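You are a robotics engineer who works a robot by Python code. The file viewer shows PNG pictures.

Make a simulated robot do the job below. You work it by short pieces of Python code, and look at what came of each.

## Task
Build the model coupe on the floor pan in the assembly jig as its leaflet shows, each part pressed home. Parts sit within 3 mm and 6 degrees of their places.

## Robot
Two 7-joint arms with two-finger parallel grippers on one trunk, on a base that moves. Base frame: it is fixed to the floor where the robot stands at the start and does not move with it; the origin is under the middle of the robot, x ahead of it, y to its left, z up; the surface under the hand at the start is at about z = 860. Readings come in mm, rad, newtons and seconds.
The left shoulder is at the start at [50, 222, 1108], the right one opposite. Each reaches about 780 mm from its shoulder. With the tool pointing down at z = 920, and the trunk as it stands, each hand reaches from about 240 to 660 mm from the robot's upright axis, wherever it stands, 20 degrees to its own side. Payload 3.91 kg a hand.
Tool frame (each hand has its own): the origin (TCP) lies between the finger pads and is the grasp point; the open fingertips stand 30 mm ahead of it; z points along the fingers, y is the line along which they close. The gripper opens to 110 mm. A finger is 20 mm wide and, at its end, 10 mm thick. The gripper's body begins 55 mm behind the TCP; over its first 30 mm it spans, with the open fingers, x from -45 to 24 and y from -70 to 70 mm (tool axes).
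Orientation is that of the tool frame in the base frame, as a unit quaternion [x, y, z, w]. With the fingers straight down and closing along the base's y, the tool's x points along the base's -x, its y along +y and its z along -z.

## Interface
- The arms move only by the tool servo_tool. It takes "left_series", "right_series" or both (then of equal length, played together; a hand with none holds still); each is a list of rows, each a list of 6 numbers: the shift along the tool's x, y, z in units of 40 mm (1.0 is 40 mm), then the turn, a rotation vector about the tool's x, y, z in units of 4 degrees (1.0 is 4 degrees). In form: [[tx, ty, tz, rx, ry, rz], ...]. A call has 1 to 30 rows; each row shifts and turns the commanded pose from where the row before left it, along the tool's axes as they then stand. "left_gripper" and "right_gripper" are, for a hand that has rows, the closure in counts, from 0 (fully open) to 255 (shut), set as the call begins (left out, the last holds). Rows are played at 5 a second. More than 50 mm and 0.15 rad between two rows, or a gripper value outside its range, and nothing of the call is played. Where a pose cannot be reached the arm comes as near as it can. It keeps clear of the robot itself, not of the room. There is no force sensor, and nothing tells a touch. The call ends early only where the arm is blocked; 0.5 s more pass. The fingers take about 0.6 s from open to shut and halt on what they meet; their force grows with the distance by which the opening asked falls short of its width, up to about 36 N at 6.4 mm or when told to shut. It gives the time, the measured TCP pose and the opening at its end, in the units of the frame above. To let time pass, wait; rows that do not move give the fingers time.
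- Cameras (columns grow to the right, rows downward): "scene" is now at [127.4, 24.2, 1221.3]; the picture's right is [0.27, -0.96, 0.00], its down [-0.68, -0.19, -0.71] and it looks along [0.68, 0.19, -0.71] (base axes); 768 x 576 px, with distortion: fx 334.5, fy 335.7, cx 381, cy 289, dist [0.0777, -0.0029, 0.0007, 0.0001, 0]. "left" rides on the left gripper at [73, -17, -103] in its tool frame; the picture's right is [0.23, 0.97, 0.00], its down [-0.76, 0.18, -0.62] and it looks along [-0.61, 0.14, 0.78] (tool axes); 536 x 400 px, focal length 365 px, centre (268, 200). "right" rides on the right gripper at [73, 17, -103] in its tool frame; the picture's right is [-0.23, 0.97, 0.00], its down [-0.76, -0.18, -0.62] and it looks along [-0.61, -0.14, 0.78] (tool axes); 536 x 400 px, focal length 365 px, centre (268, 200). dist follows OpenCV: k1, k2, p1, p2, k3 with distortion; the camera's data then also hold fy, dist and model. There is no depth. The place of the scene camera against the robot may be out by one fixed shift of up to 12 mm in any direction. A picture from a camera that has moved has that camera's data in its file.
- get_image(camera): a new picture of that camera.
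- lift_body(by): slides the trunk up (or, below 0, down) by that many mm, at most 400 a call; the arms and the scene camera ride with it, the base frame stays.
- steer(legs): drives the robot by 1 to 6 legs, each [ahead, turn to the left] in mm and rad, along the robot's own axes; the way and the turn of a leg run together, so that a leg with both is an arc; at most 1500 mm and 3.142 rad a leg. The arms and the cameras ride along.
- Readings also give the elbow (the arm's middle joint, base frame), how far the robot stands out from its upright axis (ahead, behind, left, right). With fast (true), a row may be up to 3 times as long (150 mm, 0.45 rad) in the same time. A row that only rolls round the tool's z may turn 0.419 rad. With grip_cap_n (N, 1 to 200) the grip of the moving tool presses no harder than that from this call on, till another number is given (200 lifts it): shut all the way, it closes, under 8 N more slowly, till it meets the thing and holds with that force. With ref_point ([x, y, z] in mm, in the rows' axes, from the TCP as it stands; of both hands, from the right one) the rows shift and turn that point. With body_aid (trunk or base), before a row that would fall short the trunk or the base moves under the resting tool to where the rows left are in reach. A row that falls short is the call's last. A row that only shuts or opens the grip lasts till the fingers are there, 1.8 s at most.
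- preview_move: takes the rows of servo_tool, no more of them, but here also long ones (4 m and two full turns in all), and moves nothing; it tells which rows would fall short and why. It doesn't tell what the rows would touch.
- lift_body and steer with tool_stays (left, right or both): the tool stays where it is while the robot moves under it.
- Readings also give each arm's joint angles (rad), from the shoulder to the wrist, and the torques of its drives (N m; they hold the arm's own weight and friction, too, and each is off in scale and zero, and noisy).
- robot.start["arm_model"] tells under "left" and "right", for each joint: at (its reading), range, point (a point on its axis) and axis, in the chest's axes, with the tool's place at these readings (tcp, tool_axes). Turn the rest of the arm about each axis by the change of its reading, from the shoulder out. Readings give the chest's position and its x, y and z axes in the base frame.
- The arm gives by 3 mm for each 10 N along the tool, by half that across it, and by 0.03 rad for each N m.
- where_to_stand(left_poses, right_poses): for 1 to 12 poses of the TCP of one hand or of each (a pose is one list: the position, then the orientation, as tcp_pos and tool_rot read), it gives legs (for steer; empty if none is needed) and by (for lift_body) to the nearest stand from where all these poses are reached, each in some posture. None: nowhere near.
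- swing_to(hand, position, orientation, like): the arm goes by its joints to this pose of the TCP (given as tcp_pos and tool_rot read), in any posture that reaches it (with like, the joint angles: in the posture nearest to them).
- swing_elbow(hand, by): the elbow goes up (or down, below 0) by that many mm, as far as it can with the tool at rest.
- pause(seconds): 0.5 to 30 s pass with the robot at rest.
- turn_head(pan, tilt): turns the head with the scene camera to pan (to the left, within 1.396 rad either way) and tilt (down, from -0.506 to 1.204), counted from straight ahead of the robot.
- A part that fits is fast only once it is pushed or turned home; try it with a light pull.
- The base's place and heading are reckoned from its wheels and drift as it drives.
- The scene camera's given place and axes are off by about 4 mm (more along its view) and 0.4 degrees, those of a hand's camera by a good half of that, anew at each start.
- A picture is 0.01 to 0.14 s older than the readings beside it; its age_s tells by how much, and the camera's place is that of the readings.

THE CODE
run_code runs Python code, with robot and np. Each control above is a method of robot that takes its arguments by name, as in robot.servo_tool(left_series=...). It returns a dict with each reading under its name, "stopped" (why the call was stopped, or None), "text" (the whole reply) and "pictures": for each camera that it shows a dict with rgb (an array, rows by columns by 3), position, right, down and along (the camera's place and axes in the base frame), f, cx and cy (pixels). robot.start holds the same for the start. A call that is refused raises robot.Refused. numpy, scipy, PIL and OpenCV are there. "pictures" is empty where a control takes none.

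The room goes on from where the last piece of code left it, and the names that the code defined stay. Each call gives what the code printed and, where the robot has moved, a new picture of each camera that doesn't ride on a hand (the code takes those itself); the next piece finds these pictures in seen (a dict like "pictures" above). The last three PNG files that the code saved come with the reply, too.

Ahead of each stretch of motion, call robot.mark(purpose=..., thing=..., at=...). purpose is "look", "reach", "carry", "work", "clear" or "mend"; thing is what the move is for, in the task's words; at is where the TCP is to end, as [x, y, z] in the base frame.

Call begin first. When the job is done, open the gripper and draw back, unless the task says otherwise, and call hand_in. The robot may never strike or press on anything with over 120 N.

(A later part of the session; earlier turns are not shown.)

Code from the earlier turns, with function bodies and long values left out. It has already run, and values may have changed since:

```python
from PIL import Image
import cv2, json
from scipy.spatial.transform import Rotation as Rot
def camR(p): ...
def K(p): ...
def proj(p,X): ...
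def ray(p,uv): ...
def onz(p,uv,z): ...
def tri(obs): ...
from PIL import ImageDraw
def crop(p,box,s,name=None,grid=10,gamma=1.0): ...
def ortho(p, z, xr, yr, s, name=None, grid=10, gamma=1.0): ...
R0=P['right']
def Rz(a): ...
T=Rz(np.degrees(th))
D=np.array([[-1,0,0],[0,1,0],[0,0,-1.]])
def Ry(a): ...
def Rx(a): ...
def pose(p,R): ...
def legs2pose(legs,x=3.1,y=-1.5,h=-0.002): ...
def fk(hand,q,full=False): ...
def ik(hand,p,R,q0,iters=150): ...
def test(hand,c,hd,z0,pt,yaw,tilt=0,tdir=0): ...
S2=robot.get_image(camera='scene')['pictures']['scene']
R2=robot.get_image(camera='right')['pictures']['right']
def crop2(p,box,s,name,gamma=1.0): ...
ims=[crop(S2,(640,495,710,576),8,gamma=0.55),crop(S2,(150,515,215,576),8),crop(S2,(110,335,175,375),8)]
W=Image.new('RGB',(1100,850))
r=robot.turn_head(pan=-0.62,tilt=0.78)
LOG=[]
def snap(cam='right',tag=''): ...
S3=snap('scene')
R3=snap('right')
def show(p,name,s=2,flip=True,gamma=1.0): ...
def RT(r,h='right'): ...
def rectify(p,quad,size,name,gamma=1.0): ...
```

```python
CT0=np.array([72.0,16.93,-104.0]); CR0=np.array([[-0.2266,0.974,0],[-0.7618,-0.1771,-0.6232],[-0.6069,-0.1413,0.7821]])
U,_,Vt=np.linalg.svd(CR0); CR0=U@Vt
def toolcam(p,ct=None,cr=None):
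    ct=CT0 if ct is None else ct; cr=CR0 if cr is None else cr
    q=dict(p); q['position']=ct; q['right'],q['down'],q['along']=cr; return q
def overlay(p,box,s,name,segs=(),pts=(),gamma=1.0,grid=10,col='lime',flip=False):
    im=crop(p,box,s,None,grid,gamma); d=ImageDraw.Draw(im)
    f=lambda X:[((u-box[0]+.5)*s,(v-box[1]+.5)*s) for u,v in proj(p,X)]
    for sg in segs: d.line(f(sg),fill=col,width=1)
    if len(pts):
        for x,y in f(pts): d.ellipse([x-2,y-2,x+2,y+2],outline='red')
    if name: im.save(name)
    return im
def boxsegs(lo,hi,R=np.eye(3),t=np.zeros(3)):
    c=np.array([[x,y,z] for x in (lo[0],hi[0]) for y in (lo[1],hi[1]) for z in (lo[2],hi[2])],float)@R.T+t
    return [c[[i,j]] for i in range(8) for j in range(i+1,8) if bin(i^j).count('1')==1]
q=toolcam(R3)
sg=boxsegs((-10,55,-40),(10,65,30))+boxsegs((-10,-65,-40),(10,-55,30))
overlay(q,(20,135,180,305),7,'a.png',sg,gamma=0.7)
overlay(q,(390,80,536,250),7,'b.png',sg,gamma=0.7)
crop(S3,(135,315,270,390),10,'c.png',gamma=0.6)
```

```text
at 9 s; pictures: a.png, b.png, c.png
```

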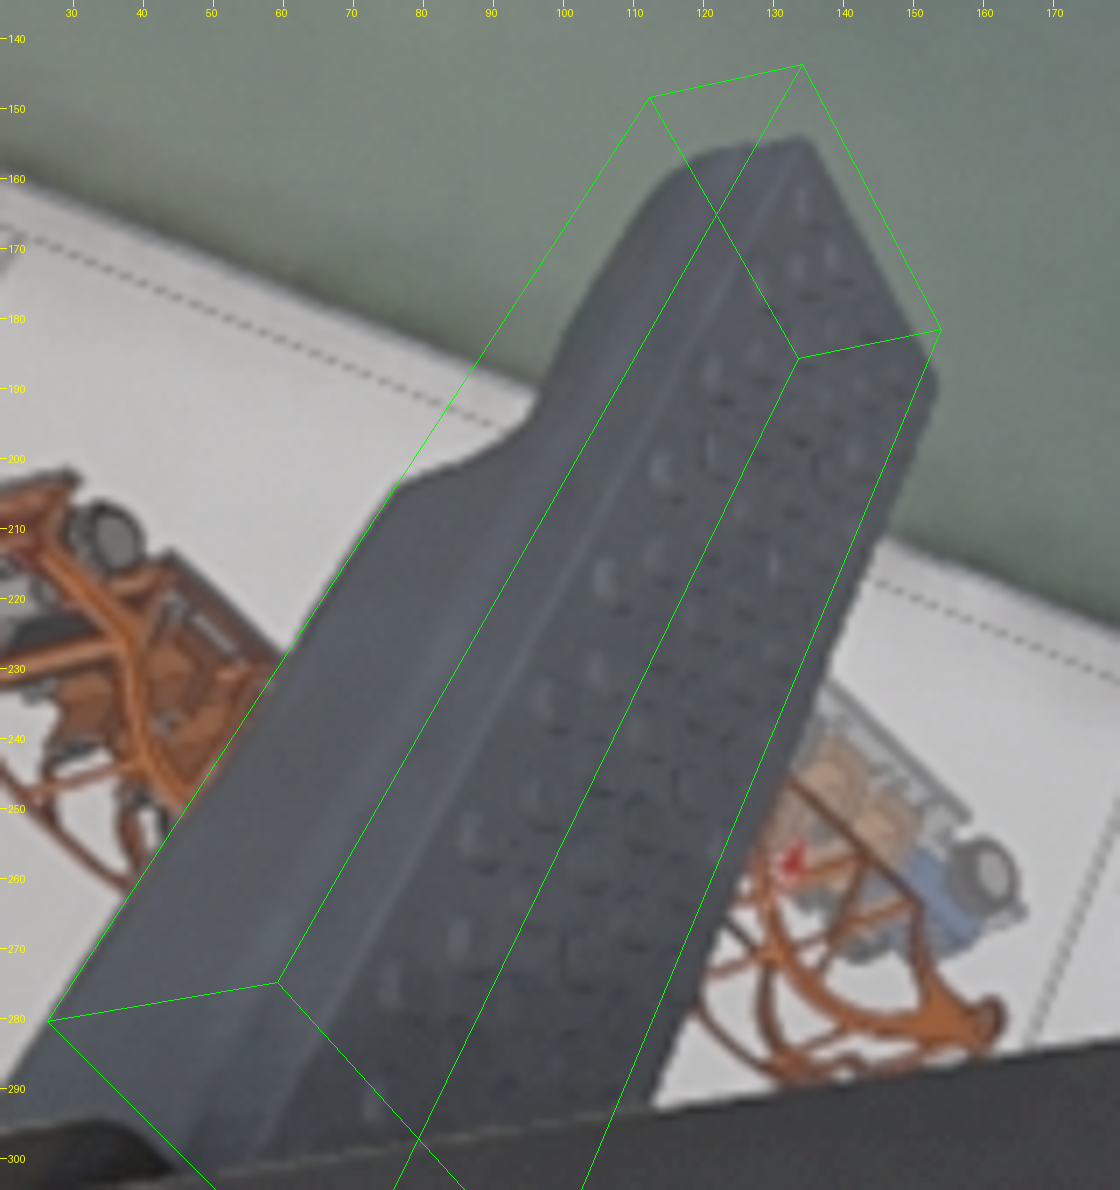

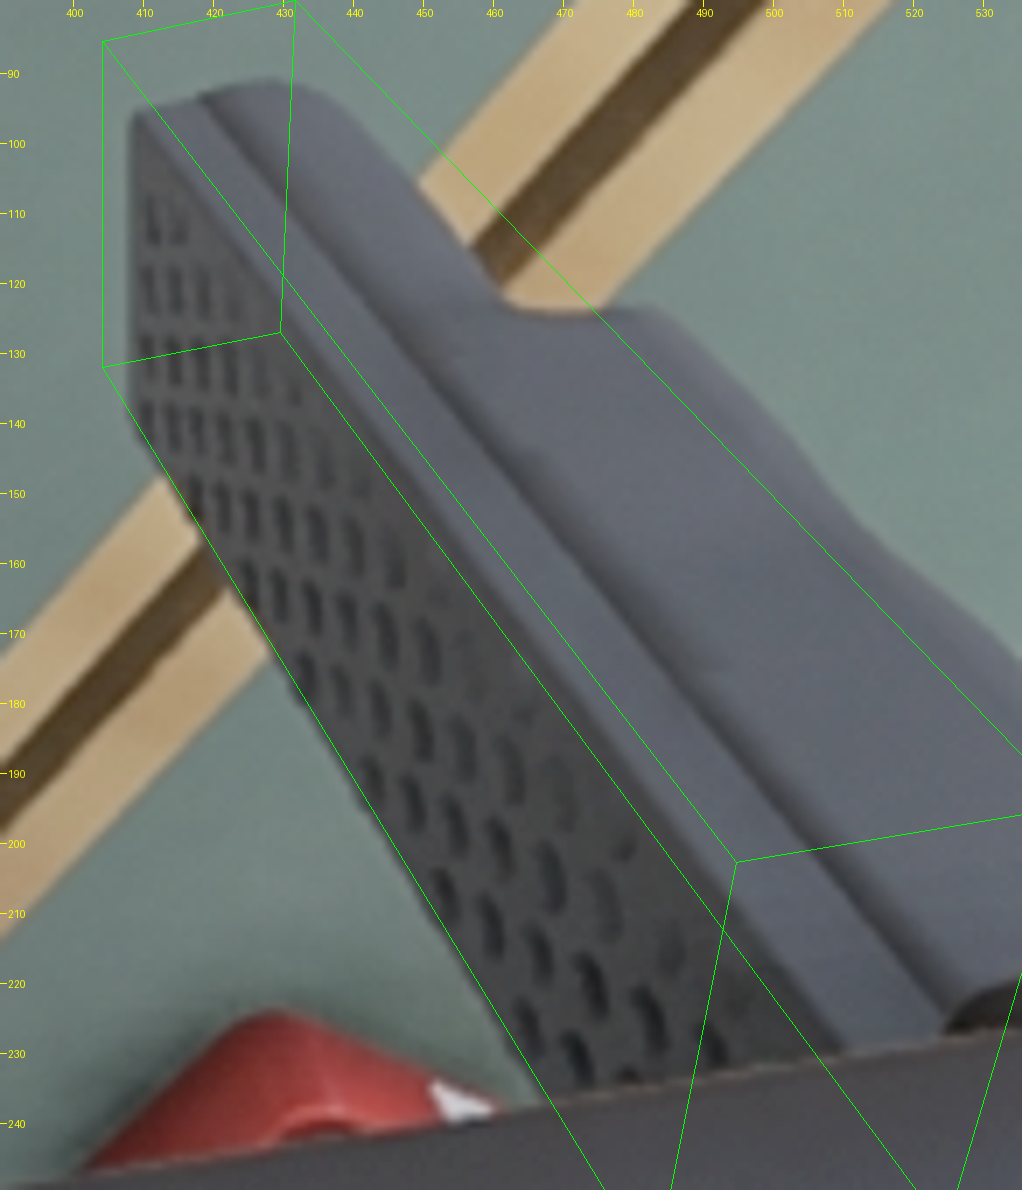

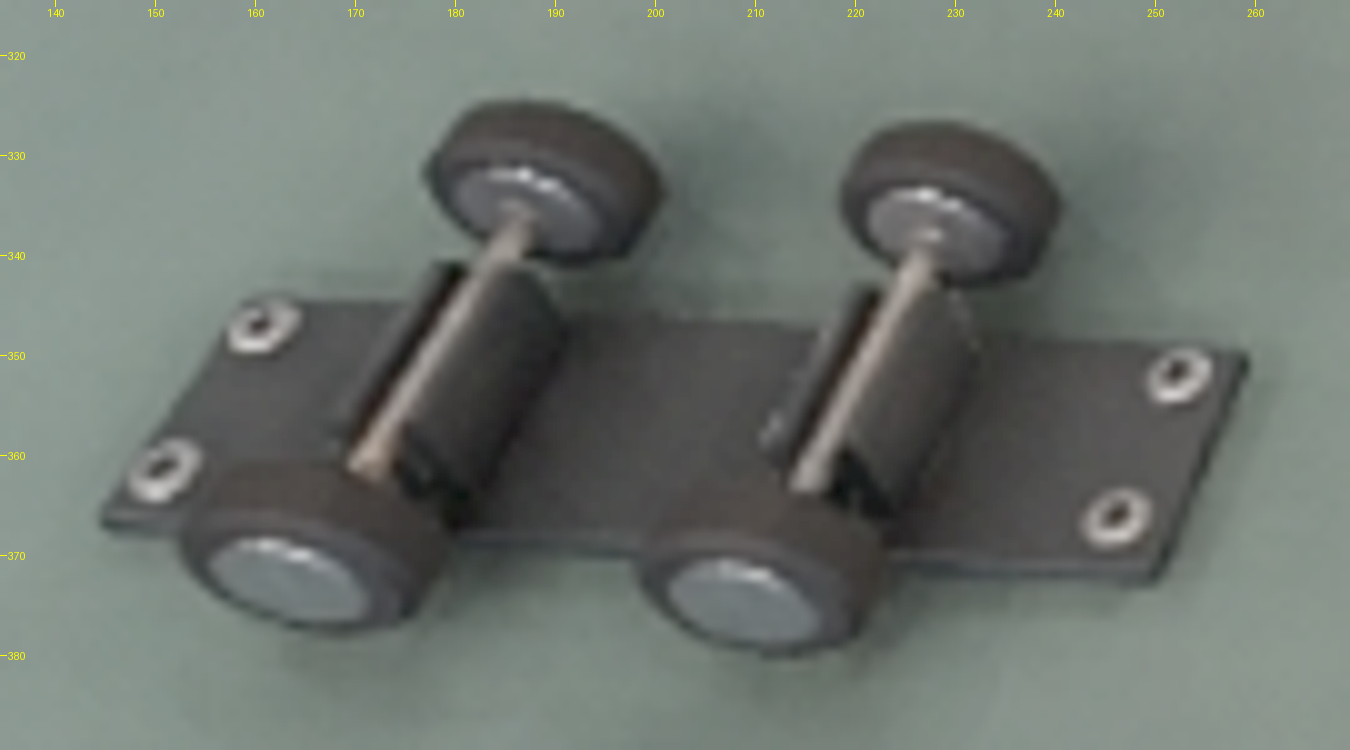

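```python
from scipy.optimize import least_squares
from scipy.spatial.transform import Slerp
fobs=[((10,-55,30),(134.5,153.5)),((-10,-55,30),(153.7,188.5)),((10,55,30),(408,95.3)),((-10,55,30),(407.6,140))]
f=lambda x:np.concatenate([proj(toolcam(R3,CT0+x),X)[0]-uv for X,uv in fobs])
s=least_squares(f,np.zeros(3)); print(s.x,s.fun.round(1))
def W_(p):
    q=dict(p)
    for k in('position','right','down','along'): q[k]=T.T@np.array(p[k],float)
    return q
def toolpose(p):
    # tool pose (bench frame) from a right-camera picture given in the base frame
    Rc=camR(p)@T; U,_,Vt=np.linalg.svd(Rc); Rc=U@Vt
    R=Rc.T@CR0; return T.T@p['position']-R@CT0,R
CAL={'dt':s.x.copy(),'dr':np.zeros(3)}
def camfrom(p,t,R,cal=None):
    cal=cal or CAL
    q=dict(p); q['position']=t+R@(CT0+cal['dt']); q['right'],q['down'],q['along']=Rot.from_rotvec(cal['dr']).as_matrix()@CR0@R.T
    return q
def C_(p): return camfrom(p,*toolpose(p))
print(toolpose(R3))
c3=C_(R3); s3=W_(S3)
for nm,a,b in [('scrR_near',(181,22.2),(246,366)),('scrR_far',(174,43),(252,351.7)),('scrL_near',(290,78.5),(150.7,361.3)),('scrL_far',(280.3,95.7),(160.7,347))]:
    print(nm,onz(c3,a,865)[0].round(1),onz(s3,b,865)[0].round(1),tri([(c3,a),(s3,b)]))
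for nm,a,b in [('A outer near',(220.5,21),(210.2,374.6)),('A inner far',(200.3,72.5),(227.6,337.7)),('B outer near',(271,48),(163.3,372.6)),('B inner far',(248,96),(186,336))]:
    print(nm,tri([(c3,a),(s3,b)]))
```

```text
[ 2.05609143 -0.24508167  3.70564141] [-0.2 -1.1  0.7  1.5 -0.3 -0.9 -0.1  0.8]
(array([ 446.84181023,  213.91606031, 1117.10085085]), array([[-7.65750080e-01, -6.43138255e-01, -5.22049192e-06],
       [-6.43138255e-01,  7.65750079e-01,  3.58543712e-05],
       [-1.90617257e-05,  3.08129857e-05, -9.99999999e-01]]))
scrR_near [484.5 145.6 865. ] [484.6 155.9 865. ] (array([478.18505194, 147.97861099, 879.38424561]), [array([ 1.9, -1.8]), array([ 1.2, -1.7])])
scrR_far [504.3 145.5 865. ] [505.1 156.2 865. ] (array([497.0223198 , 147.87052154, 880.40574751]), [array([ 1.6, -1.5]), array([ 1. , -1.4])])
scrL_near [484.9 256.7 865. ] [483.9 270.5 865. ] (array([476.07826553, 253.87885436, 883.77962954]), [array([ 2.9, -2.4]), array([ 2.6, -2.5])])
scrL_far [504.6 256.5 865. ] [504.6 270.4 865. ] (array([494.75877969, 253.3037111 , 884.65860778]), [array([ 2.5, -2. ]), array([ 2.1, -2.1])])
A outer near (array([459.66984478, 177.7427873 , 888.5924021 ]), [array([ 2.1, -1.9]), array([ 1.6, -1.8])])
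A inner far (array([506.31398289, 177.52910013, 892.67298712]), [array([ 1.5, -1.3]), array([ 1. , -1.3])])
B outer near (array([457.48440323, 224.6096694 , 893.51905816]), [array([ 3.2, -2.7]), array([ 2.8, -2.8])])
B inner far (array([504.72846004, 224.57292045, 895.30742506]), [array([ 2.4, -2.1]), array([ 1.8, -2.1])])
at 9 s; pictures: none, as the robot has not moved
```

```python
t0,R0_=toolpose(R3)
CMD={'t':t0.copy(),'R':Rz(40.03)@D}
def TR(yaw,tilt=0): return Rz(yaw)@Ry(-tilt)@D
def plan(wps,vmax=38,wmax=0.125,rnd=25,nmin=2):
    P_=[CMD['t']]+[np.array(w[0],float) for w in wps]; Rs=[CMD['R']]+[w[1] for w in wps]
    # dense polyline, rounded corners
    pts=[];rots=[]
    for i in range(len(P_)-1):
        rv=Rot.from_matrix(Rs[i].T@Rs[i+1]).as_rotvec()
        n=max(2,int(max(np.linalg.norm(P_[i+1]-P_[i]),np.linalg.norm(rv)*vmax/wmax)))
        for k in range(n):
            pts.append(P_[i]+(P_[i+1]-P_[i])*k/n); rots.append(Rs[i]@Rot.from_rotvec(rv*k/n).as_matrix())
    pts.append(P_[-1]); rots.append(Rs[-1]); pts=np.array(pts); N=len(pts)
    if len(wps)>1 and rnd:
        sm=pts.copy()
        for i in range(N):
            h=min(rnd,i,N-1-i); sm[i]=pts[i-h:i+h+1].mean(0)
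        pts=sm
    ds=[max(np.linalg.norm(pts[i+1]-pts[i])/vmax,np.linalg.norm(Rot.from_matrix(rots[i].T@rots[i+1]).as_rotvec())/wmax,1e-9) for i in range(N-1)]
    S=np.r_[0,np.cumsum(ds)]; L=S[-1]
    n=max(nmin,int(np.ceil(L+2))) if L>1 else nmin
    w=np.minimum(1,np.minimum((np.arange(n)+.7)/2.2,(n-np.arange(n)-.3)/2.2)); w=w/w.sum()
    while w.max()*L>1.02:
        n+=1; w=np.minimum(1,np.minimum((np.arange(n)+.7)/2.2,(n-np.arange(n)-.3)/2.2)); w=w/w.sum()
    out=[]
    for s_ in np.cumsum(w)*L:
        x=np.interp(s_,S,np.arange(N)); i=min(int(x),N-2); a=x-i
        out.append((pts[i]*(1-a)+pts[i+1]*a, rots[i]@Rot.from_rotvec(Rot.from_matrix(rots[i].T@rots[i+1]).as_rotvec()*a).as_matrix()))
    out[-1]=(P_[-1],Rs[-1])
    return out
def rows_of(ps):
    t,R=CMD['t'],CMD['R']; rows=[]
    for p,Q in ps:
        rows.append([float(x) for x in np.r_[R.T@(p-t)/40,np.degrees(Rot.from_matrix(R.T@Q).as_rotvec())/4]]); t,R=p,Q
    return rows
HIST=[]
def report(r):
    t,R=RT(r); t=T.T@t; R=T.T@R
    print('cmd',CMD['t'].round(2),'meas-cmd',(t-CMD['t']).round(2),'rot err deg',np.degrees(Rot.from_matrix(R@CMD['R'].T).as_rotvec()).round(2),'gap',r['right_finger_gap'],'stopped',r['stopped'],'clock',r['clock'])
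    print('  q',r['right_joint angles'],'tau',r['right_joint torques'],'elbow',(T.T@np.array(r['right_elbow'])).round(),'chest z',r['chest position'][2])
def play(ps,grip=None,**kw):
    global last
    rows=rows_of(ps); a=dict(right_series=rows,**kw)
    if grip is not None: a['right_gripper']=int(grip)
    r=robot.servo_tool(**a); last=r
    CMD['t'],CMD['R']=np.array(ps[-1][0],float),ps[-1][1]
    HIST.append((CMD['t'].copy(),CMD['R'].copy(),{k:v for k,v in r.items() if k!='pictures'}))
    report(r)
    if r['stopped']: print(r['text'])
    return r
def prev(ps):
    r=robot.preview_move(right_series=rows_of(ps)); print(len(ps),'rows:',r['text']); return r
def mark(purpose,thing,p): robot.mark(purpose=purpose,thing=thing,at=[float(x) for x in T@np.array(p,float)])
def shot(tag):
    p=snap('right',tag); p['cmd']=(CMD['t'].copy(),CMD['R'].copy()); p['gap']=last['right_finger_gap']; p['q']=last['right_joint angles']; return p
def gcount(mm): return int(round(255*(1-mm/110.)))
ps=plan([((494,176,950),TR(90))])
prev(ps)
```

```text
9 rows: every row is in reach
at 9 s; pictures: scene
```

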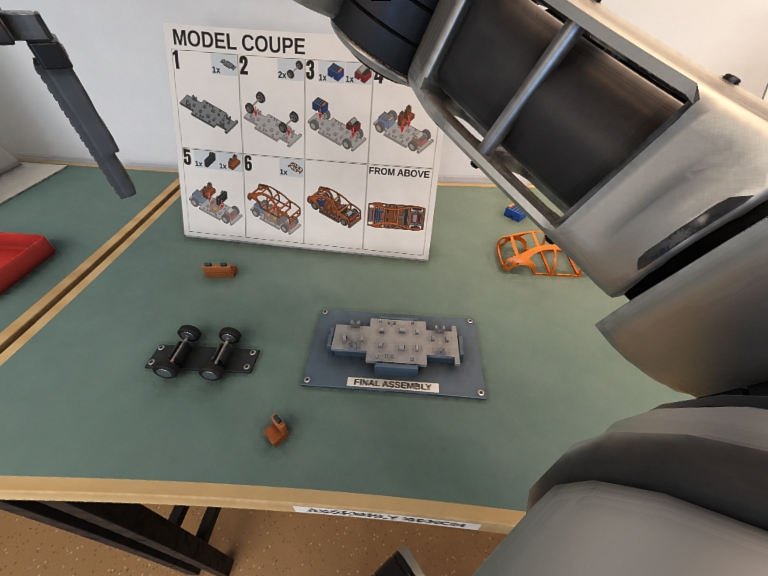

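```python
mark('reach','axle',(494,176,950))
play(ps)
H1=shot('over axle A')
show(H1,'r.png',2.4,gamma=0.7)
print(toolpose(H1))
```

```text
cmd [494. 176. 950.] meas-cmd [ 0.65 -0.62  0.  ] rot err deg [0.19 0.13 0.19] gap 110.0 stopped None clock 11.4
  q [1.623, 0.396, -1.531, 1.744, -1.513, 1.62, -2.667] tau [9.34, -0.17, 8.42, 1.74, -0.21, -0.1, -0.22] elbow [ 610.  -91. 1125.] chest z 1108.9
(array([494.43616441, 174.36140149, 949.28961039]), array([[ 0.00502329, -0.99998632, -0.00145673],
       [-0.99998613, -0.00502559,  0.00157463],
       [-0.00158193,  0.0014488 , -0.9999977 ]]))
at 11 s; pictures: scene, r.png
```

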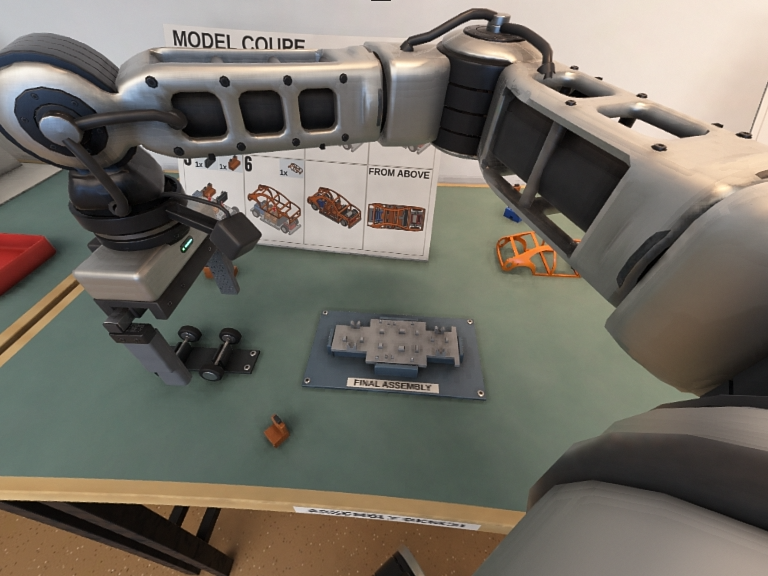

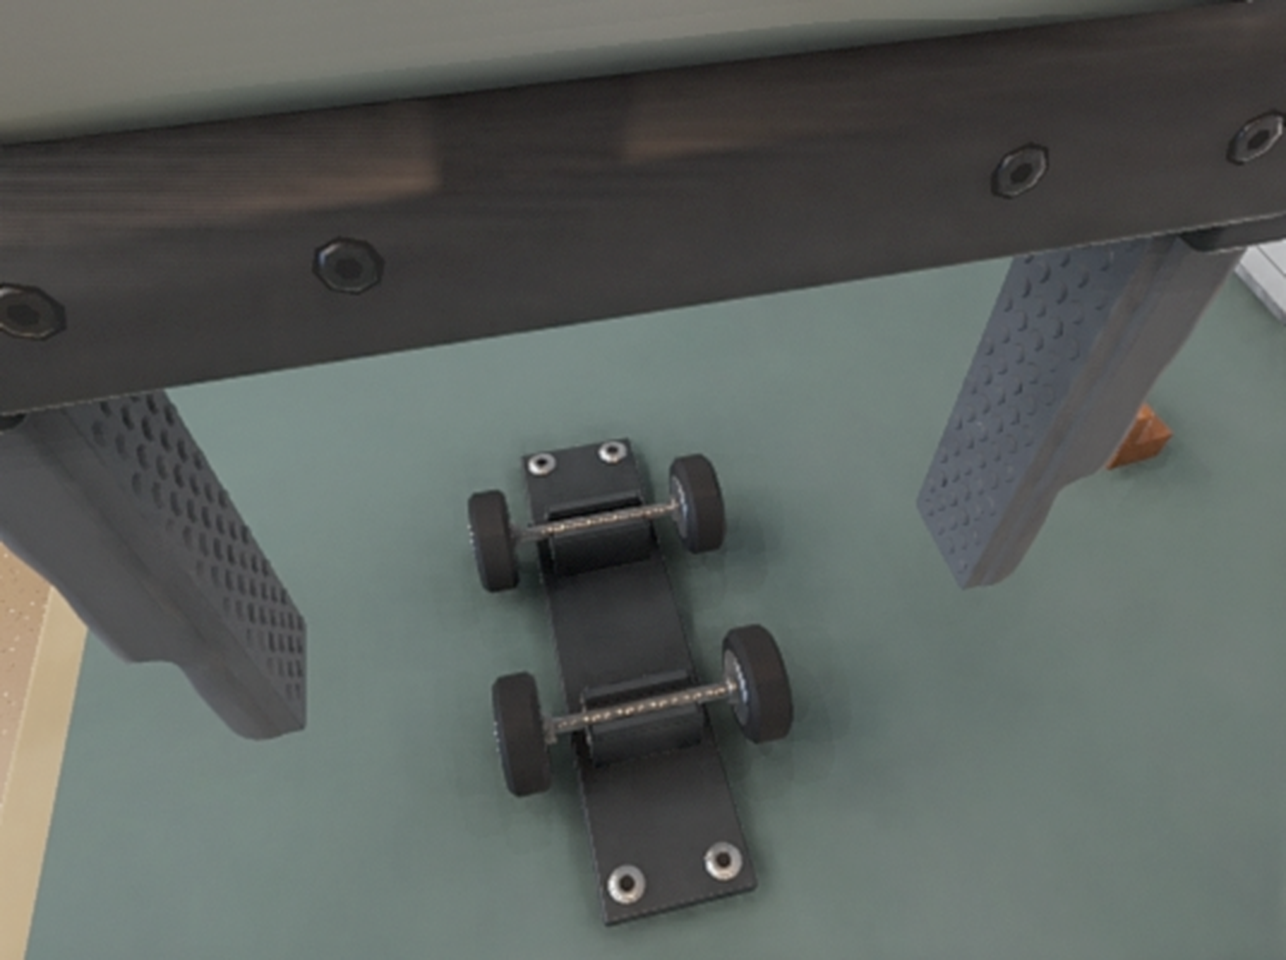

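```python
def gray(p): return cv2.cvtColor(p['rgb'],cv2.COLOR_RGB2GRAY).astype(np.float32)
def darkc(p,uv,rad):
    g=gray(p); s=8; R_=int(rad*2+4)
    u0,v0=int(round(uv[0])),int(round(uv[1]))
    M=np.float32([[1/s,0,u0-R_],[0,1/s,v0-R_]])
    a=cv2.warpAffine(g,M,(2*R_*s+1,2*R_*s+1),flags=cv2.INTER_CUBIC|cv2.WARP_INVERSE_MAP,borderMode=cv2.BORDER_REPLICATE)
    yy,xx=np.mgrid[:a.shape[0],:a.shape[1]]; xx=xx/s+u0-R_; yy=yy/s+v0-R_
    c=np.array(uv,float)
    for it in range(8):
        d=np.hypot(xx-c[0],yy-c[1]); m=d<rad
        ring=(d>rad*0.9)&(d<rad*1.1)
        lo=a[d<rad*0.7].min(); hi=np.percentile(a[ring],25)
        w=np.clip((lo+0.6*(hi-lo))-a,0,None)*m
        if w.sum()<=0: break
        c=np.array([(w*xx).sum(),(w*yy).sum()])/w.sum()
    return c
crop(H1,(195,10,345,145),8,'a.png',gamma=0.55)
crop(H1,(225,140,350,225),10,'b.png',gamma=0.55)
for g_,rad in [((274.5,31),4.5),((234,41),4.5),((309.5,206.5),3.2),((280,211),3.2)]: print(darkc(H1,g_,rad).round(2))
for g_ in [(181,22.2),(174,43),(290,78.5),(280.3,95.7),(77,75)]: print(darkc(R3,g_,2.6).round(2))
```

```text
[274.23  31.31]
[234.02  41.12]
[309.69 206.81]
[280.22 212.01]
[181.01  22.52]
[174.1   43.36]
[290.13  78.69]
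[280.34  96.09]
[76.99 75.58]
at 11 s; pictures: a.png, b.png
```

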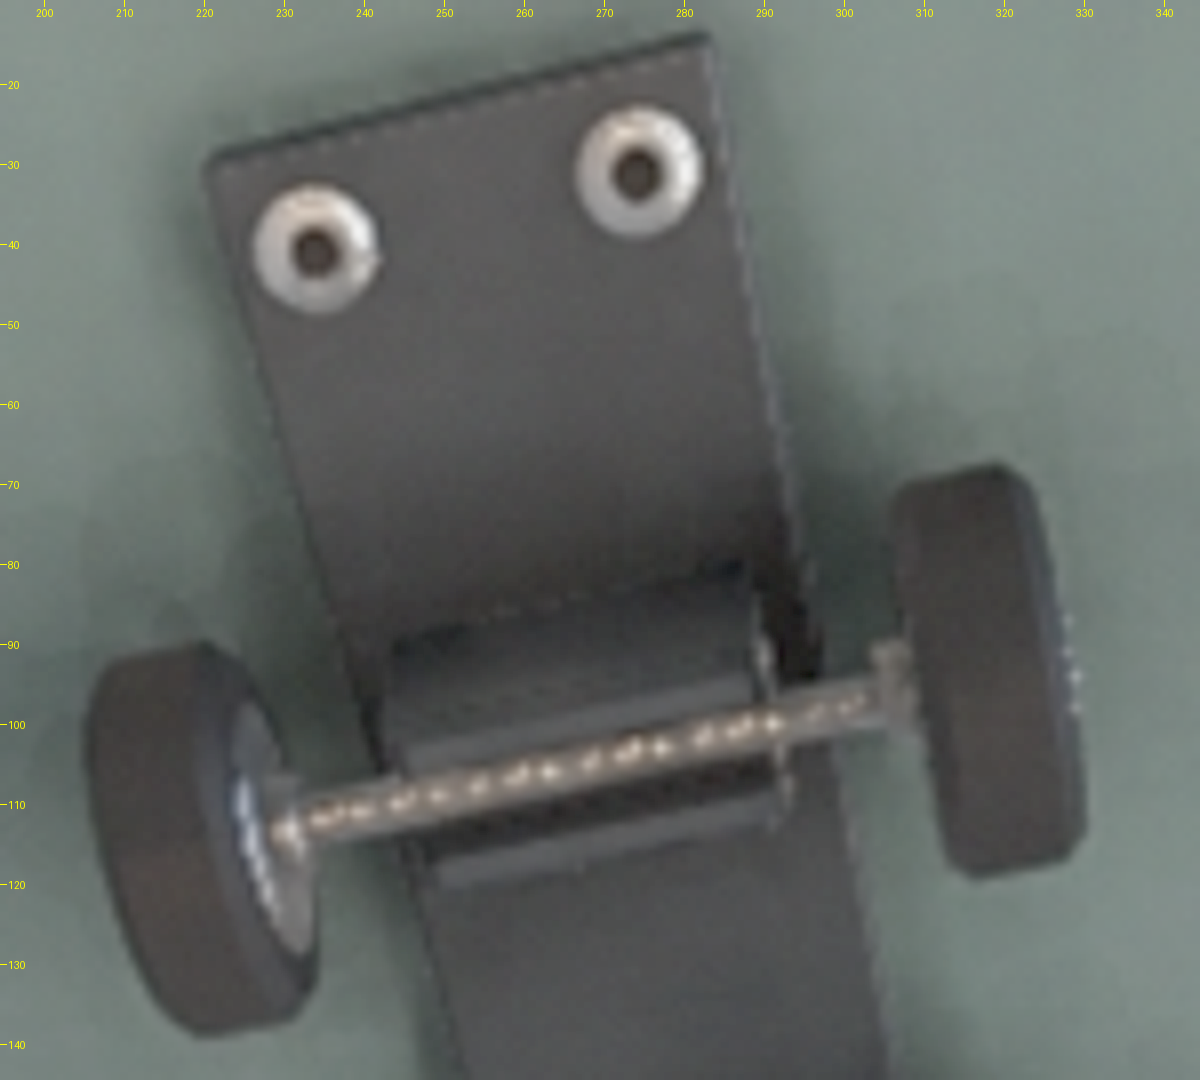

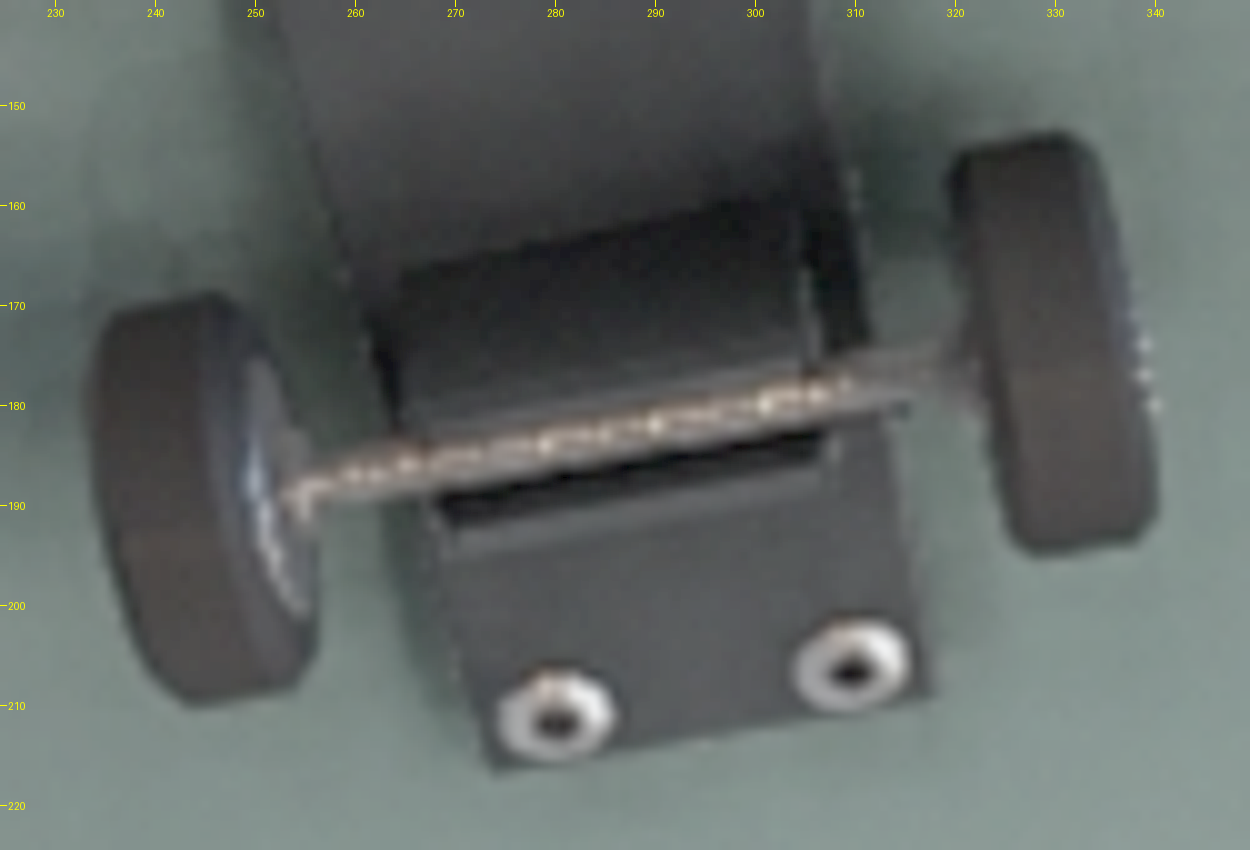

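```python
PAR={}   # name -> [value, prior mean, sigma]
def par(name,v,sig,mean=None):
    v=np.atleast_1d(np.array(v,float)); PAR[name]=[v.copy(),v.copy() if mean is None else np.atleast_1d(np.array(mean,float)),np.ones(len(v))*sig]
def V(): return {k:v[0] for k,v in PAR.items()}
IMG={}; OBS=[]; EXTRA=[]
def rv2m(r): return cv2.Rodrigues(np.array(r,float))[0]
def addimg(name,p,stand=None,st=0.65,sr=0.1):
    t,R=toolpose(p); IMG[name]=dict(p=p,t=t,R=R,stand=stand); par('i_'+name,np.zeros(6),np.array([st]*3+[np.radians(sr)]*3))
def tpose(name,v=None):
    v=v or V(); I=IMG[name]; d=v['i_'+name]; t=I['t']+d[:3]; R=rv2m(d[3:])@I['R']
    if I['stand']:
        s=v['s_'+I['stand']]; Q=rv2m([0,0,s[2]]); c=np.array([155.,-60,0]); t=Q@(t-c)+c+np.array([s[0],s[1],0]); R=Q@R
    return t,R
def cam(name,v=None):
    v=v or V(); t,R=tpose(name,v); q={k:IMG[name]['p'][k] for k in('rgb','f','cx','cy')}
    q['position']=t+R@(CT0+v['dt']); q['right'],q['down'],q['along']=rv2m(v['dr'])@CR0@R.T; return q
def tcam(p,v=None):
    v=v or V(); return toolcam(p,CT0+v['dt'],rv2m(v['dr'])@CR0)
def obs(img,fn,uv,sig=0.4,lab='',kind='pt',frame='w'): OBS.append(dict(img=img,fn=fn,uv=np.array(uv,float),sig=sig,lab=lab,kind=kind,frame=frame))
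def ores(o,v,cams):
    c=cams[o['img']] if o['frame']=='w' else cams['_tool']
    x=proj(c,o['fn'](v))
    if o['kind']=='pt': return (x-o['uv'].reshape(-1,2)).ravel()
    d=x[1]-x[0]; n=np.array([-d[1],d[0]])/np.linalg.norm(d); return (o['uv'].reshape(-1,2)-x[0])@n
class Track(dict):
    def __init__(s,d): super().__init__(d); s.used=set()
    def __getitem__(s,k): s.used.add(k); return super().__getitem__(k)
def solve(free=None,iters=8,verbose=1,only=None):
    names=[k for k in PAR if free is None or k in free]
    O=[o for o in OBS if only is None or o['img'] in only]
    def cams_of(v,imgs): 
        c={n:cam(n,v) for n in imgs if n in IMG}; c['_tool']=tcam(R3,v); return c
    dep=[]
    for o in O:
        tv=Track(V()); o['fn'](tv); u=tv.used|{'dt','dr'}
        if o['frame']=='w':
            u|={'i_'+o['img']}
            if IMG[o['img']]['stand']: u|={'s_'+IMG[o['img']]['stand']}
        dep.append(u)
    edep=[]
    for e in EXTRA:
        tv=Track(V()); e(tv); edep.append(tv.used)
    off={};n=0
    for k in names: off[k]=n; n+=len(PAR[k][0])
    for it in range(iters):
        v=V(); cs=cams_of(v,{o['img'] for o in O})
        rs=[ores(o,v,cs)/o['sig'] for o in O]+[np.atleast_1d(e(v)) for e in EXTRA]
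        ro=np.r_[0,np.cumsum([len(x) for x in rs])]; r=np.concatenate(rs); J=np.zeros((len(r),n))
        for k in names:
            idx=[i for i in range(len(O)) if k in dep[i]]; eidx=[i for i in range(len(EXTRA)) if k in edep[i]]
            if not idx and not eidx: continue
            camk=k in('dt','dr') or k[:2] in('i_','s_')
            for j in range(len(PAR[k][0])):
                v2=dict(v); x=v[k].copy(); h=1e-5; x[j]+=h; v2[k]=x
                c2=cams_of(v2,{O[i]['img'] for i in idx}) if camk else cs
                for i in idx: J[ro[i]:ro[i+1],off[k]+j]=(ores(O[i],v2,c2)/O[i]['sig']-rs[i])/h
                for i in eidx: J[ro[len(O)+i]:ro[len(O)+i+1],off[k]+j]=(np.atleast_1d(EXTRA[i](v2))-rs[len(O)+i])/h
        w=1/np.sqrt(1+(r/2.5)**2) if it>1 else np.ones(len(r))
        sg=np.concatenate([PAR[k][2] for k in names]); dx0=np.concatenate([PAR[k][0]-PAR[k][1] for k in names])
        A=(J*w[:,None]).T@J+np.diag(1/sg**2); b=(J*w[:,None]).T@r+dx0/sg**2
        dx=-np.linalg.solve(A,b)
        for k in names: PAR[k][0]=PAR[k][0]+dx[off[k]:off[k]+len(PAR[k][0])]
    C=np.sqrt(np.diag(np.linalg.inv(A))); global SD
    SD={k:C[off[k]:off[k]+len(PAR[k][0])] for k in names}
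    v=V(); cs=cams_of(v,{o['img'] for o in O})
    if verbose:
        print('rms',np.sqrt(np.mean(r**2)).round(2),len(r))
        for o in O:
            e=ores(o,v,cs)
            if verbose>1 or np.abs(e).max()>2.5*o['sig']: print('  res',o['img'],o['lab'],e.round(1))
def pp(*ks):
    for k in ks:
        x=PAR[k][0].copy(); s=SD.get(k,np.zeros(len(x))).copy()
        if k=='dr': x=np.degrees(x); s=np.degrees(s)
        if k[:2]=='i_': x[3:]=np.degrees(x[3:]); s[3:]=np.degrees(s[3:])
        print(k,x.round(2),'+-',s.round(2))
def rz(a):
    a=np.radians(a); c,s=np.cos(a),np.sin(a); return np.array([[c,-s,0],[s,c,0],[0,0,1.]])
par('dt',[0,0,0],2.0); par('dr',[0,0,0],np.radians(0.25)); par('tip',[10,30],np.array([0.5,1.5]))
for X,uv in fobs: obs('_',lambda v,X=X:[np.sign(X[0])*v['tip'][0],X[1],v['tip'][1]],uv,1.0,'tip',frame='t')
addimg('R3',R3); addimg('H1',H1)
par('hold',[494,201,865,0,10,55],50)
def hs(a,b): return lambda v: v['hold'][:3]+rz(v['hold'][3])@np.array([a*v['hold'][4],b*v['hold'][5],0])
for (a,b),u3,u1 in [((-1,-1),(181.01,22.52),(274.23,31.31)),((1,-1),(174.1,43.36),(234.02,41.12)),((-1,1),(290.13,78.69),(309.69,206.81)),((1,1),(280.34,96.09),(280.22,212.01))]:
    obs('R3',hs(a,b),u3,0.25,'hs'); obs('H1',hs(a,b),u1,0.25,'hs')
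par('axA',[494,176,882,0],30); par('axB',[494,226,882,0],30); par('col',[18],10)
def axp(n,s): return lambda v: v[n][:3]+rz(v[n][3])@np.array([s*v['col'][0],0,0])
def axl(n): return lambda v: [axp(n,-1)(v),axp(n,1)(v)]
obs('H1',axp('axA',1),(230.5,112.7),0.7); obs('H1',axp('axA',-1),(306,95.5),0.7)
obs('H1',axp('axB',1),(253.5,187.8),0.7); obs('H1',axp('axB',-1),(322,175.3),1)
obs('R3',axp('axA',1),(200.3,72.2),0.7); obs('R3',axp('axB',1),(248.2,95.7),0.7)
obs('R3',axl('axA'),(214.3,34.5),0.4,kind='ln'); obs('R3',axl('axB'),(264.6,60.5),0.4,kind='ln')
EXTRA.append(lambda v:(v['axA'][2]-v['axB'][2])/0.1)
solve(verbose=2); pp('dt','dr','tip','hold','axA','axB','col','i_R3','i_H1')
```

```text
rms 0.4 39
  res _ tip [ 0.1 -0.6]
  res _ tip [0.1 0.6]
  res _ tip [-0.2 -0. ]
  res _ tip [-0.1 -0.2]
  res R3 hs [0. 0.]
  res H1 hs [0. 0.]
  res R3 hs [-0.  0.]
  res H1 hs [-0. -0.]
  res R3 hs [-0.1 -0. ]
  res H1 hs [-0.   0.1]
  res R3 hs [ 0.1 -0. ]
  res H1 hs [-0. -0.]
  res H1  [-0.4  0.2]
  res H1  [ 0.5 -0.2]
  res H1  [0.6 0.1]
  res H1  [-1.6 -0.2]
  res R3  [-0.2  0.3]
  res R3  [-0.2 -0.4]
  res R3  [0.]
  res R3  [0.1]
dt [ 1.73 -0.23  2.29] +- [0.51 0.61 1.25]
dr [-0.09  0.02  0.05] +- [0.18 0.19 0.16]
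tip [ 9.58 28.67] +- [0.21 1.21]
hold [ 4.9526e+02  2.0125e+02  8.6432e+02 -2.0000e-02  9.9900e+00  5.5830e+01] +- [0.66 0.76 2.11 0.2  0.09 0.34]
axA [4.9542e+02 1.7609e+02 8.7494e+02 8.1000e-01] +- [0.7  0.71 2.09 0.65]
axB [4.9517e+02 2.2585e+02 8.7495e+02 6.1000e-01] +- [0.75 0.88 2.09 0.85]
col [20.05] +- [0.25]
i_R3 [-0.    0.08 -0.05  0.    0.    0.02] +- [0.58 0.59 0.62 0.1  0.09 0.09]
i_H1 [ 0.   -0.08  0.06 -0.   -0.   -0.02] +- [0.57 0.59 0.62 0.1  0.1  0.09]
at 11 s; pictures: none, as the robot has not moved
```

```python
def circ(c,R,r,n=48):
    a=np.linspace(0,2*np.pi,n); return np.array(c)+(np.c_[np.zeros(n),np.cos(a),np.sin(a)]*r)@R.T
def axsegs(c,R,rw=12.5,y0=21.5,y1=30.5):
    c=np.array(c); sg=[]
    for s in(-1,1):
        for y in(y0,y1): sg.append(circ(c+R@[s*y,0,0],R,rw))
    sg.append(np.array([c+R@[-y0,0,0],c+R@[y0,0,0]])); return sg
v=V()
sg=axsegs(v['axA'][:3],rz(0))+axsegs(v['axB'][:3],rz(0))
overlay(cam('H1'),(195,55,350,220),7,'a.png',sg,gamma=0.55)
overlay(cam('R3'),(175,5,295,115),9,'b.png',sg,gamma=0.55)
```

```text
at 11 s; pictures: a.png, b.png
```

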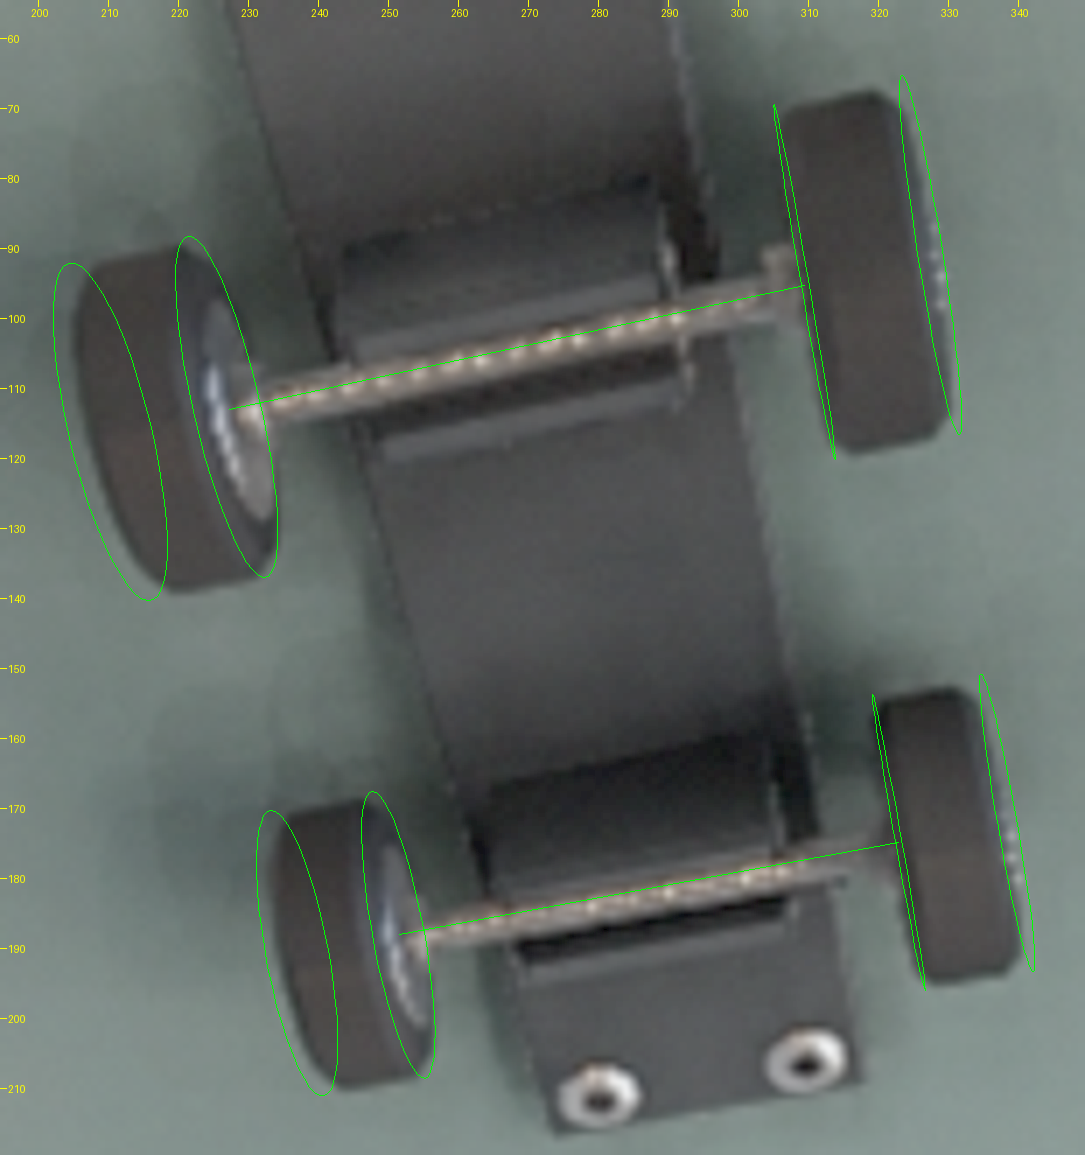

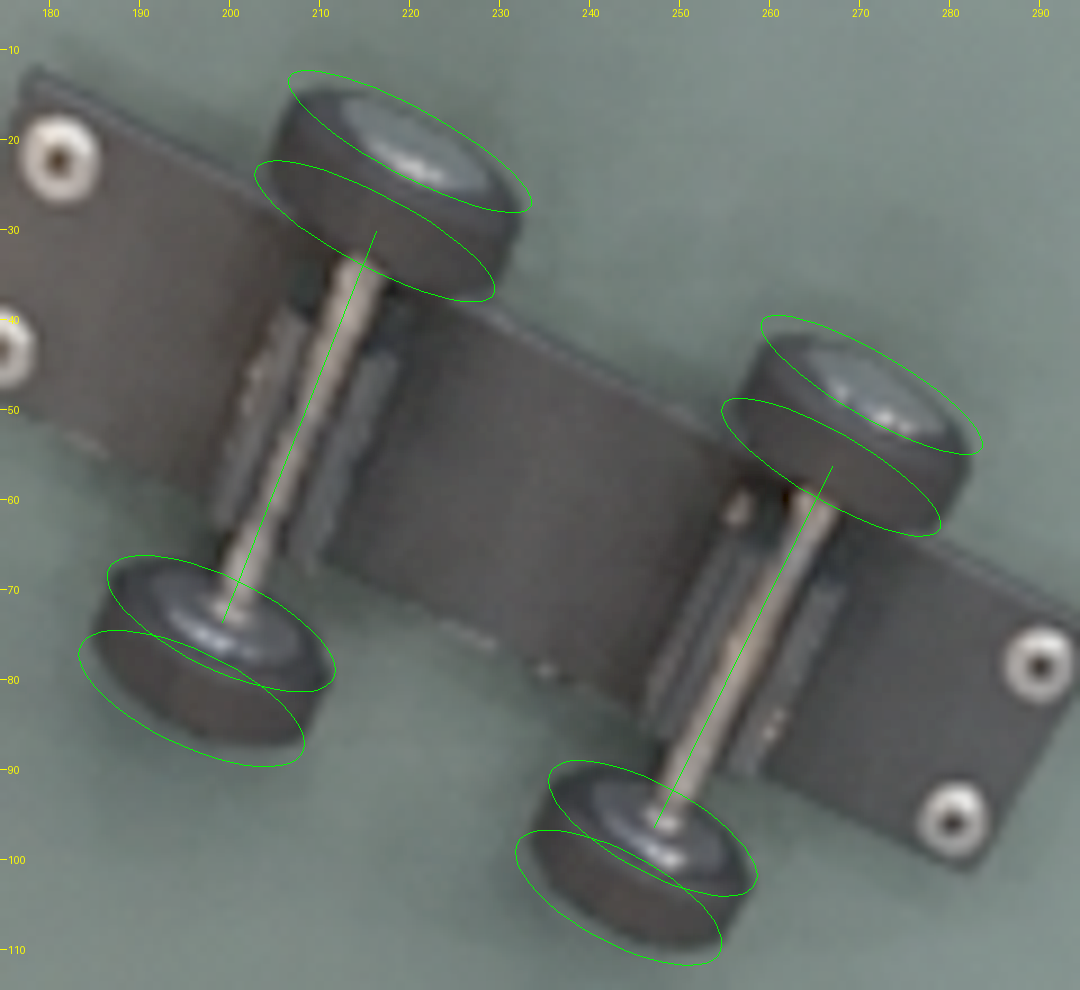

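```python
g=(495.0,177.6,897.5)
mark('reach','axle',g)
play(plan([(g,TR(90))],vmax=22),grip=gcount(80))
H2=shot('at axle A open')
play([(CMD['t'],CMD['R'])],grip=255)
H3=shot('axle A gripped')
show(H3,'r.png',2.4,gamma=0.7)
print(toolpose(H2)[0],toolpose(H3)[0])
```

```text
cmd [495.  177.6 897.5] meas-cmd [ 0.5  -0.08  0.6 ] rot err deg [0.03 0.16 0.35] gap 80.0 stopped None clock 12.9
  q [1.534, 0.393, -1.593, 1.737, -1.609, 1.538, -2.672] tau [9.38, -0.14, 8.79, 1.74, -0.26, -0.09, -0.18] elbow [ 610.  -89. 1097.] chest z 1108.9
cmd [495.  177.6 897.5] meas-cmd [0.62 0.2  0.4 ] rot err deg [0.03 0.16 0.35] gap 59.0 stopped None clock 13.8
  q [1.534, 0.393, -1.593, 1.737, -1.609, 1.538, -2.672] tau [9.62, -0.47, 8.25, 1.72, -0.2, -0.07, -0.22] elbow [ 610.  -88. 1099.] chest z 1108.9
[495.95198749 178.18897267 897.60317892] [496.05713643 178.38914866 897.4181422 ]
at 14 s; pictures: scene, r.png
```

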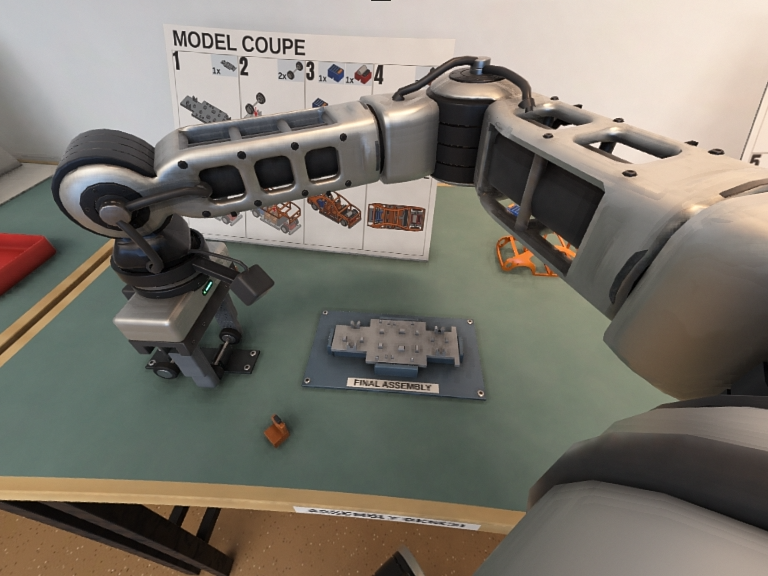

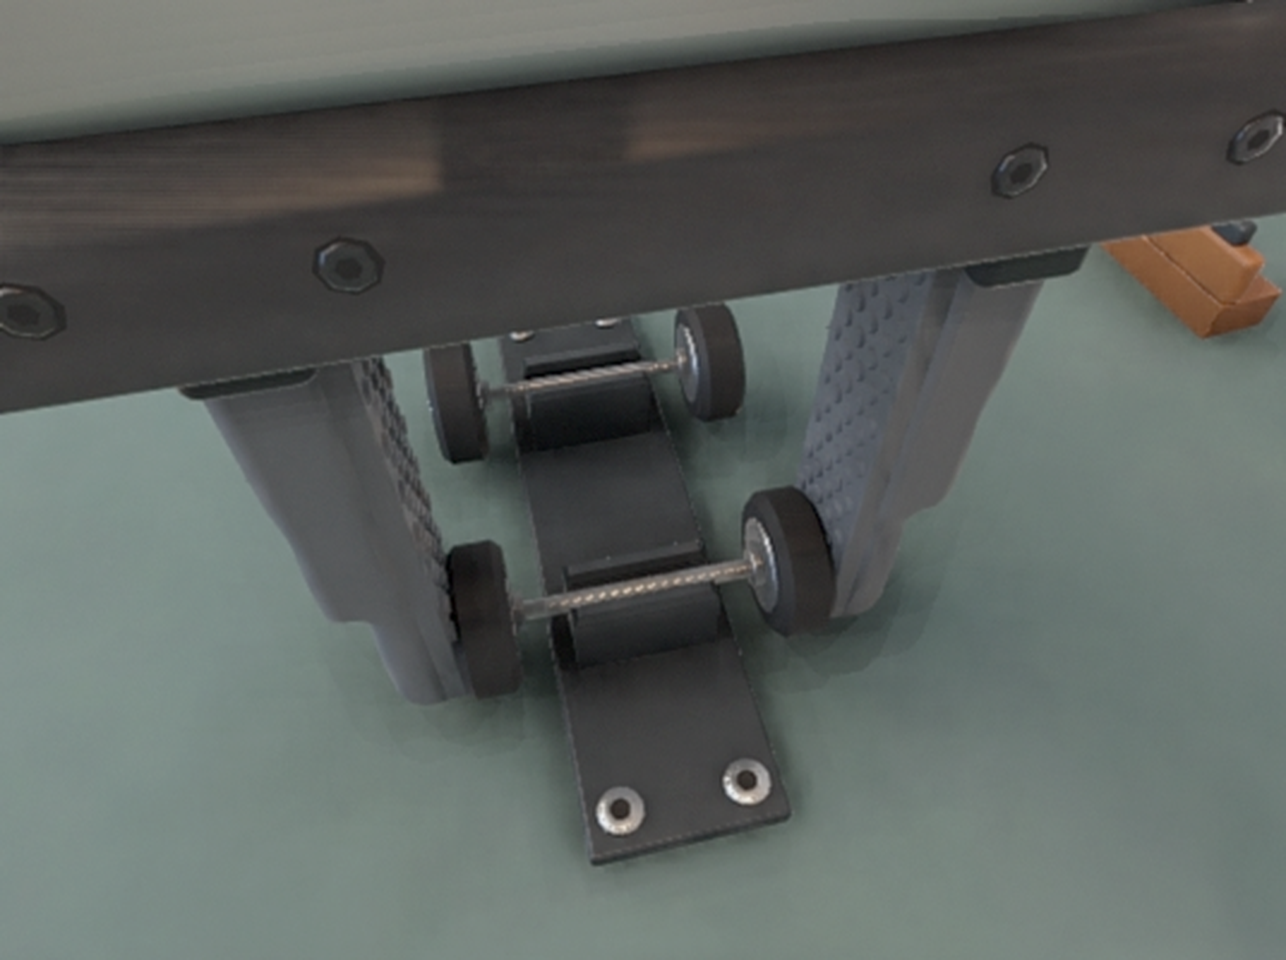

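```python
addimg('H2',H2); addimg('H3',H3)
for n,p in(('H2',H2),('H3',H3)):
    for (a,b),g_ in [((-1,-1),(277,62)),((1,-1),(224,74))]:
        c=darkc(p,g_,6); print(c); obs(n,hs(a,b),c,0.25,'hs')
crop(H2,(170,100,380,280),6,'a.png',gamma=0.55)
crop(H3,(170,100,380,280),6,'b.png',gamma=0.55)
s3=W_(S3)
print(onz(s3,(306.5,380.5),865),onz(s3,(324.5,312),865),onz(s3,(470,321),865),onz(s3,(481,392.5),865),onz(cam('R3'),(77,75.6),865))
ortho(s3,882,(440,610),(-140,110),5,'c.png',10)
for vv in(-75,25):
    ps=plan([((495,177.6,950),TR(90)),((520,vv,960),TR(90)),((520,vv,910),TR(90))]); prev(ps)
```

```text
[276.89634256  62.78179992]
[224.14000794  74.91397484]
[277.09077401  62.29050128]
[224.26969283  74.39719613]
[[470.47506478  78.45929389 865.        ]] [[577.34112467  79.26509166 865.        ]] [[ 577.8364036  -123.39730432  865.        ]] [[ 472.45011523 -124.10936297  865.        ]] [[576.74900254  70.46016956 865.        ]]
11 rows: every row is in reach
9 rows: every row is in reach
at 14 s; pictures: scene, a.png, b.png, c.png
```

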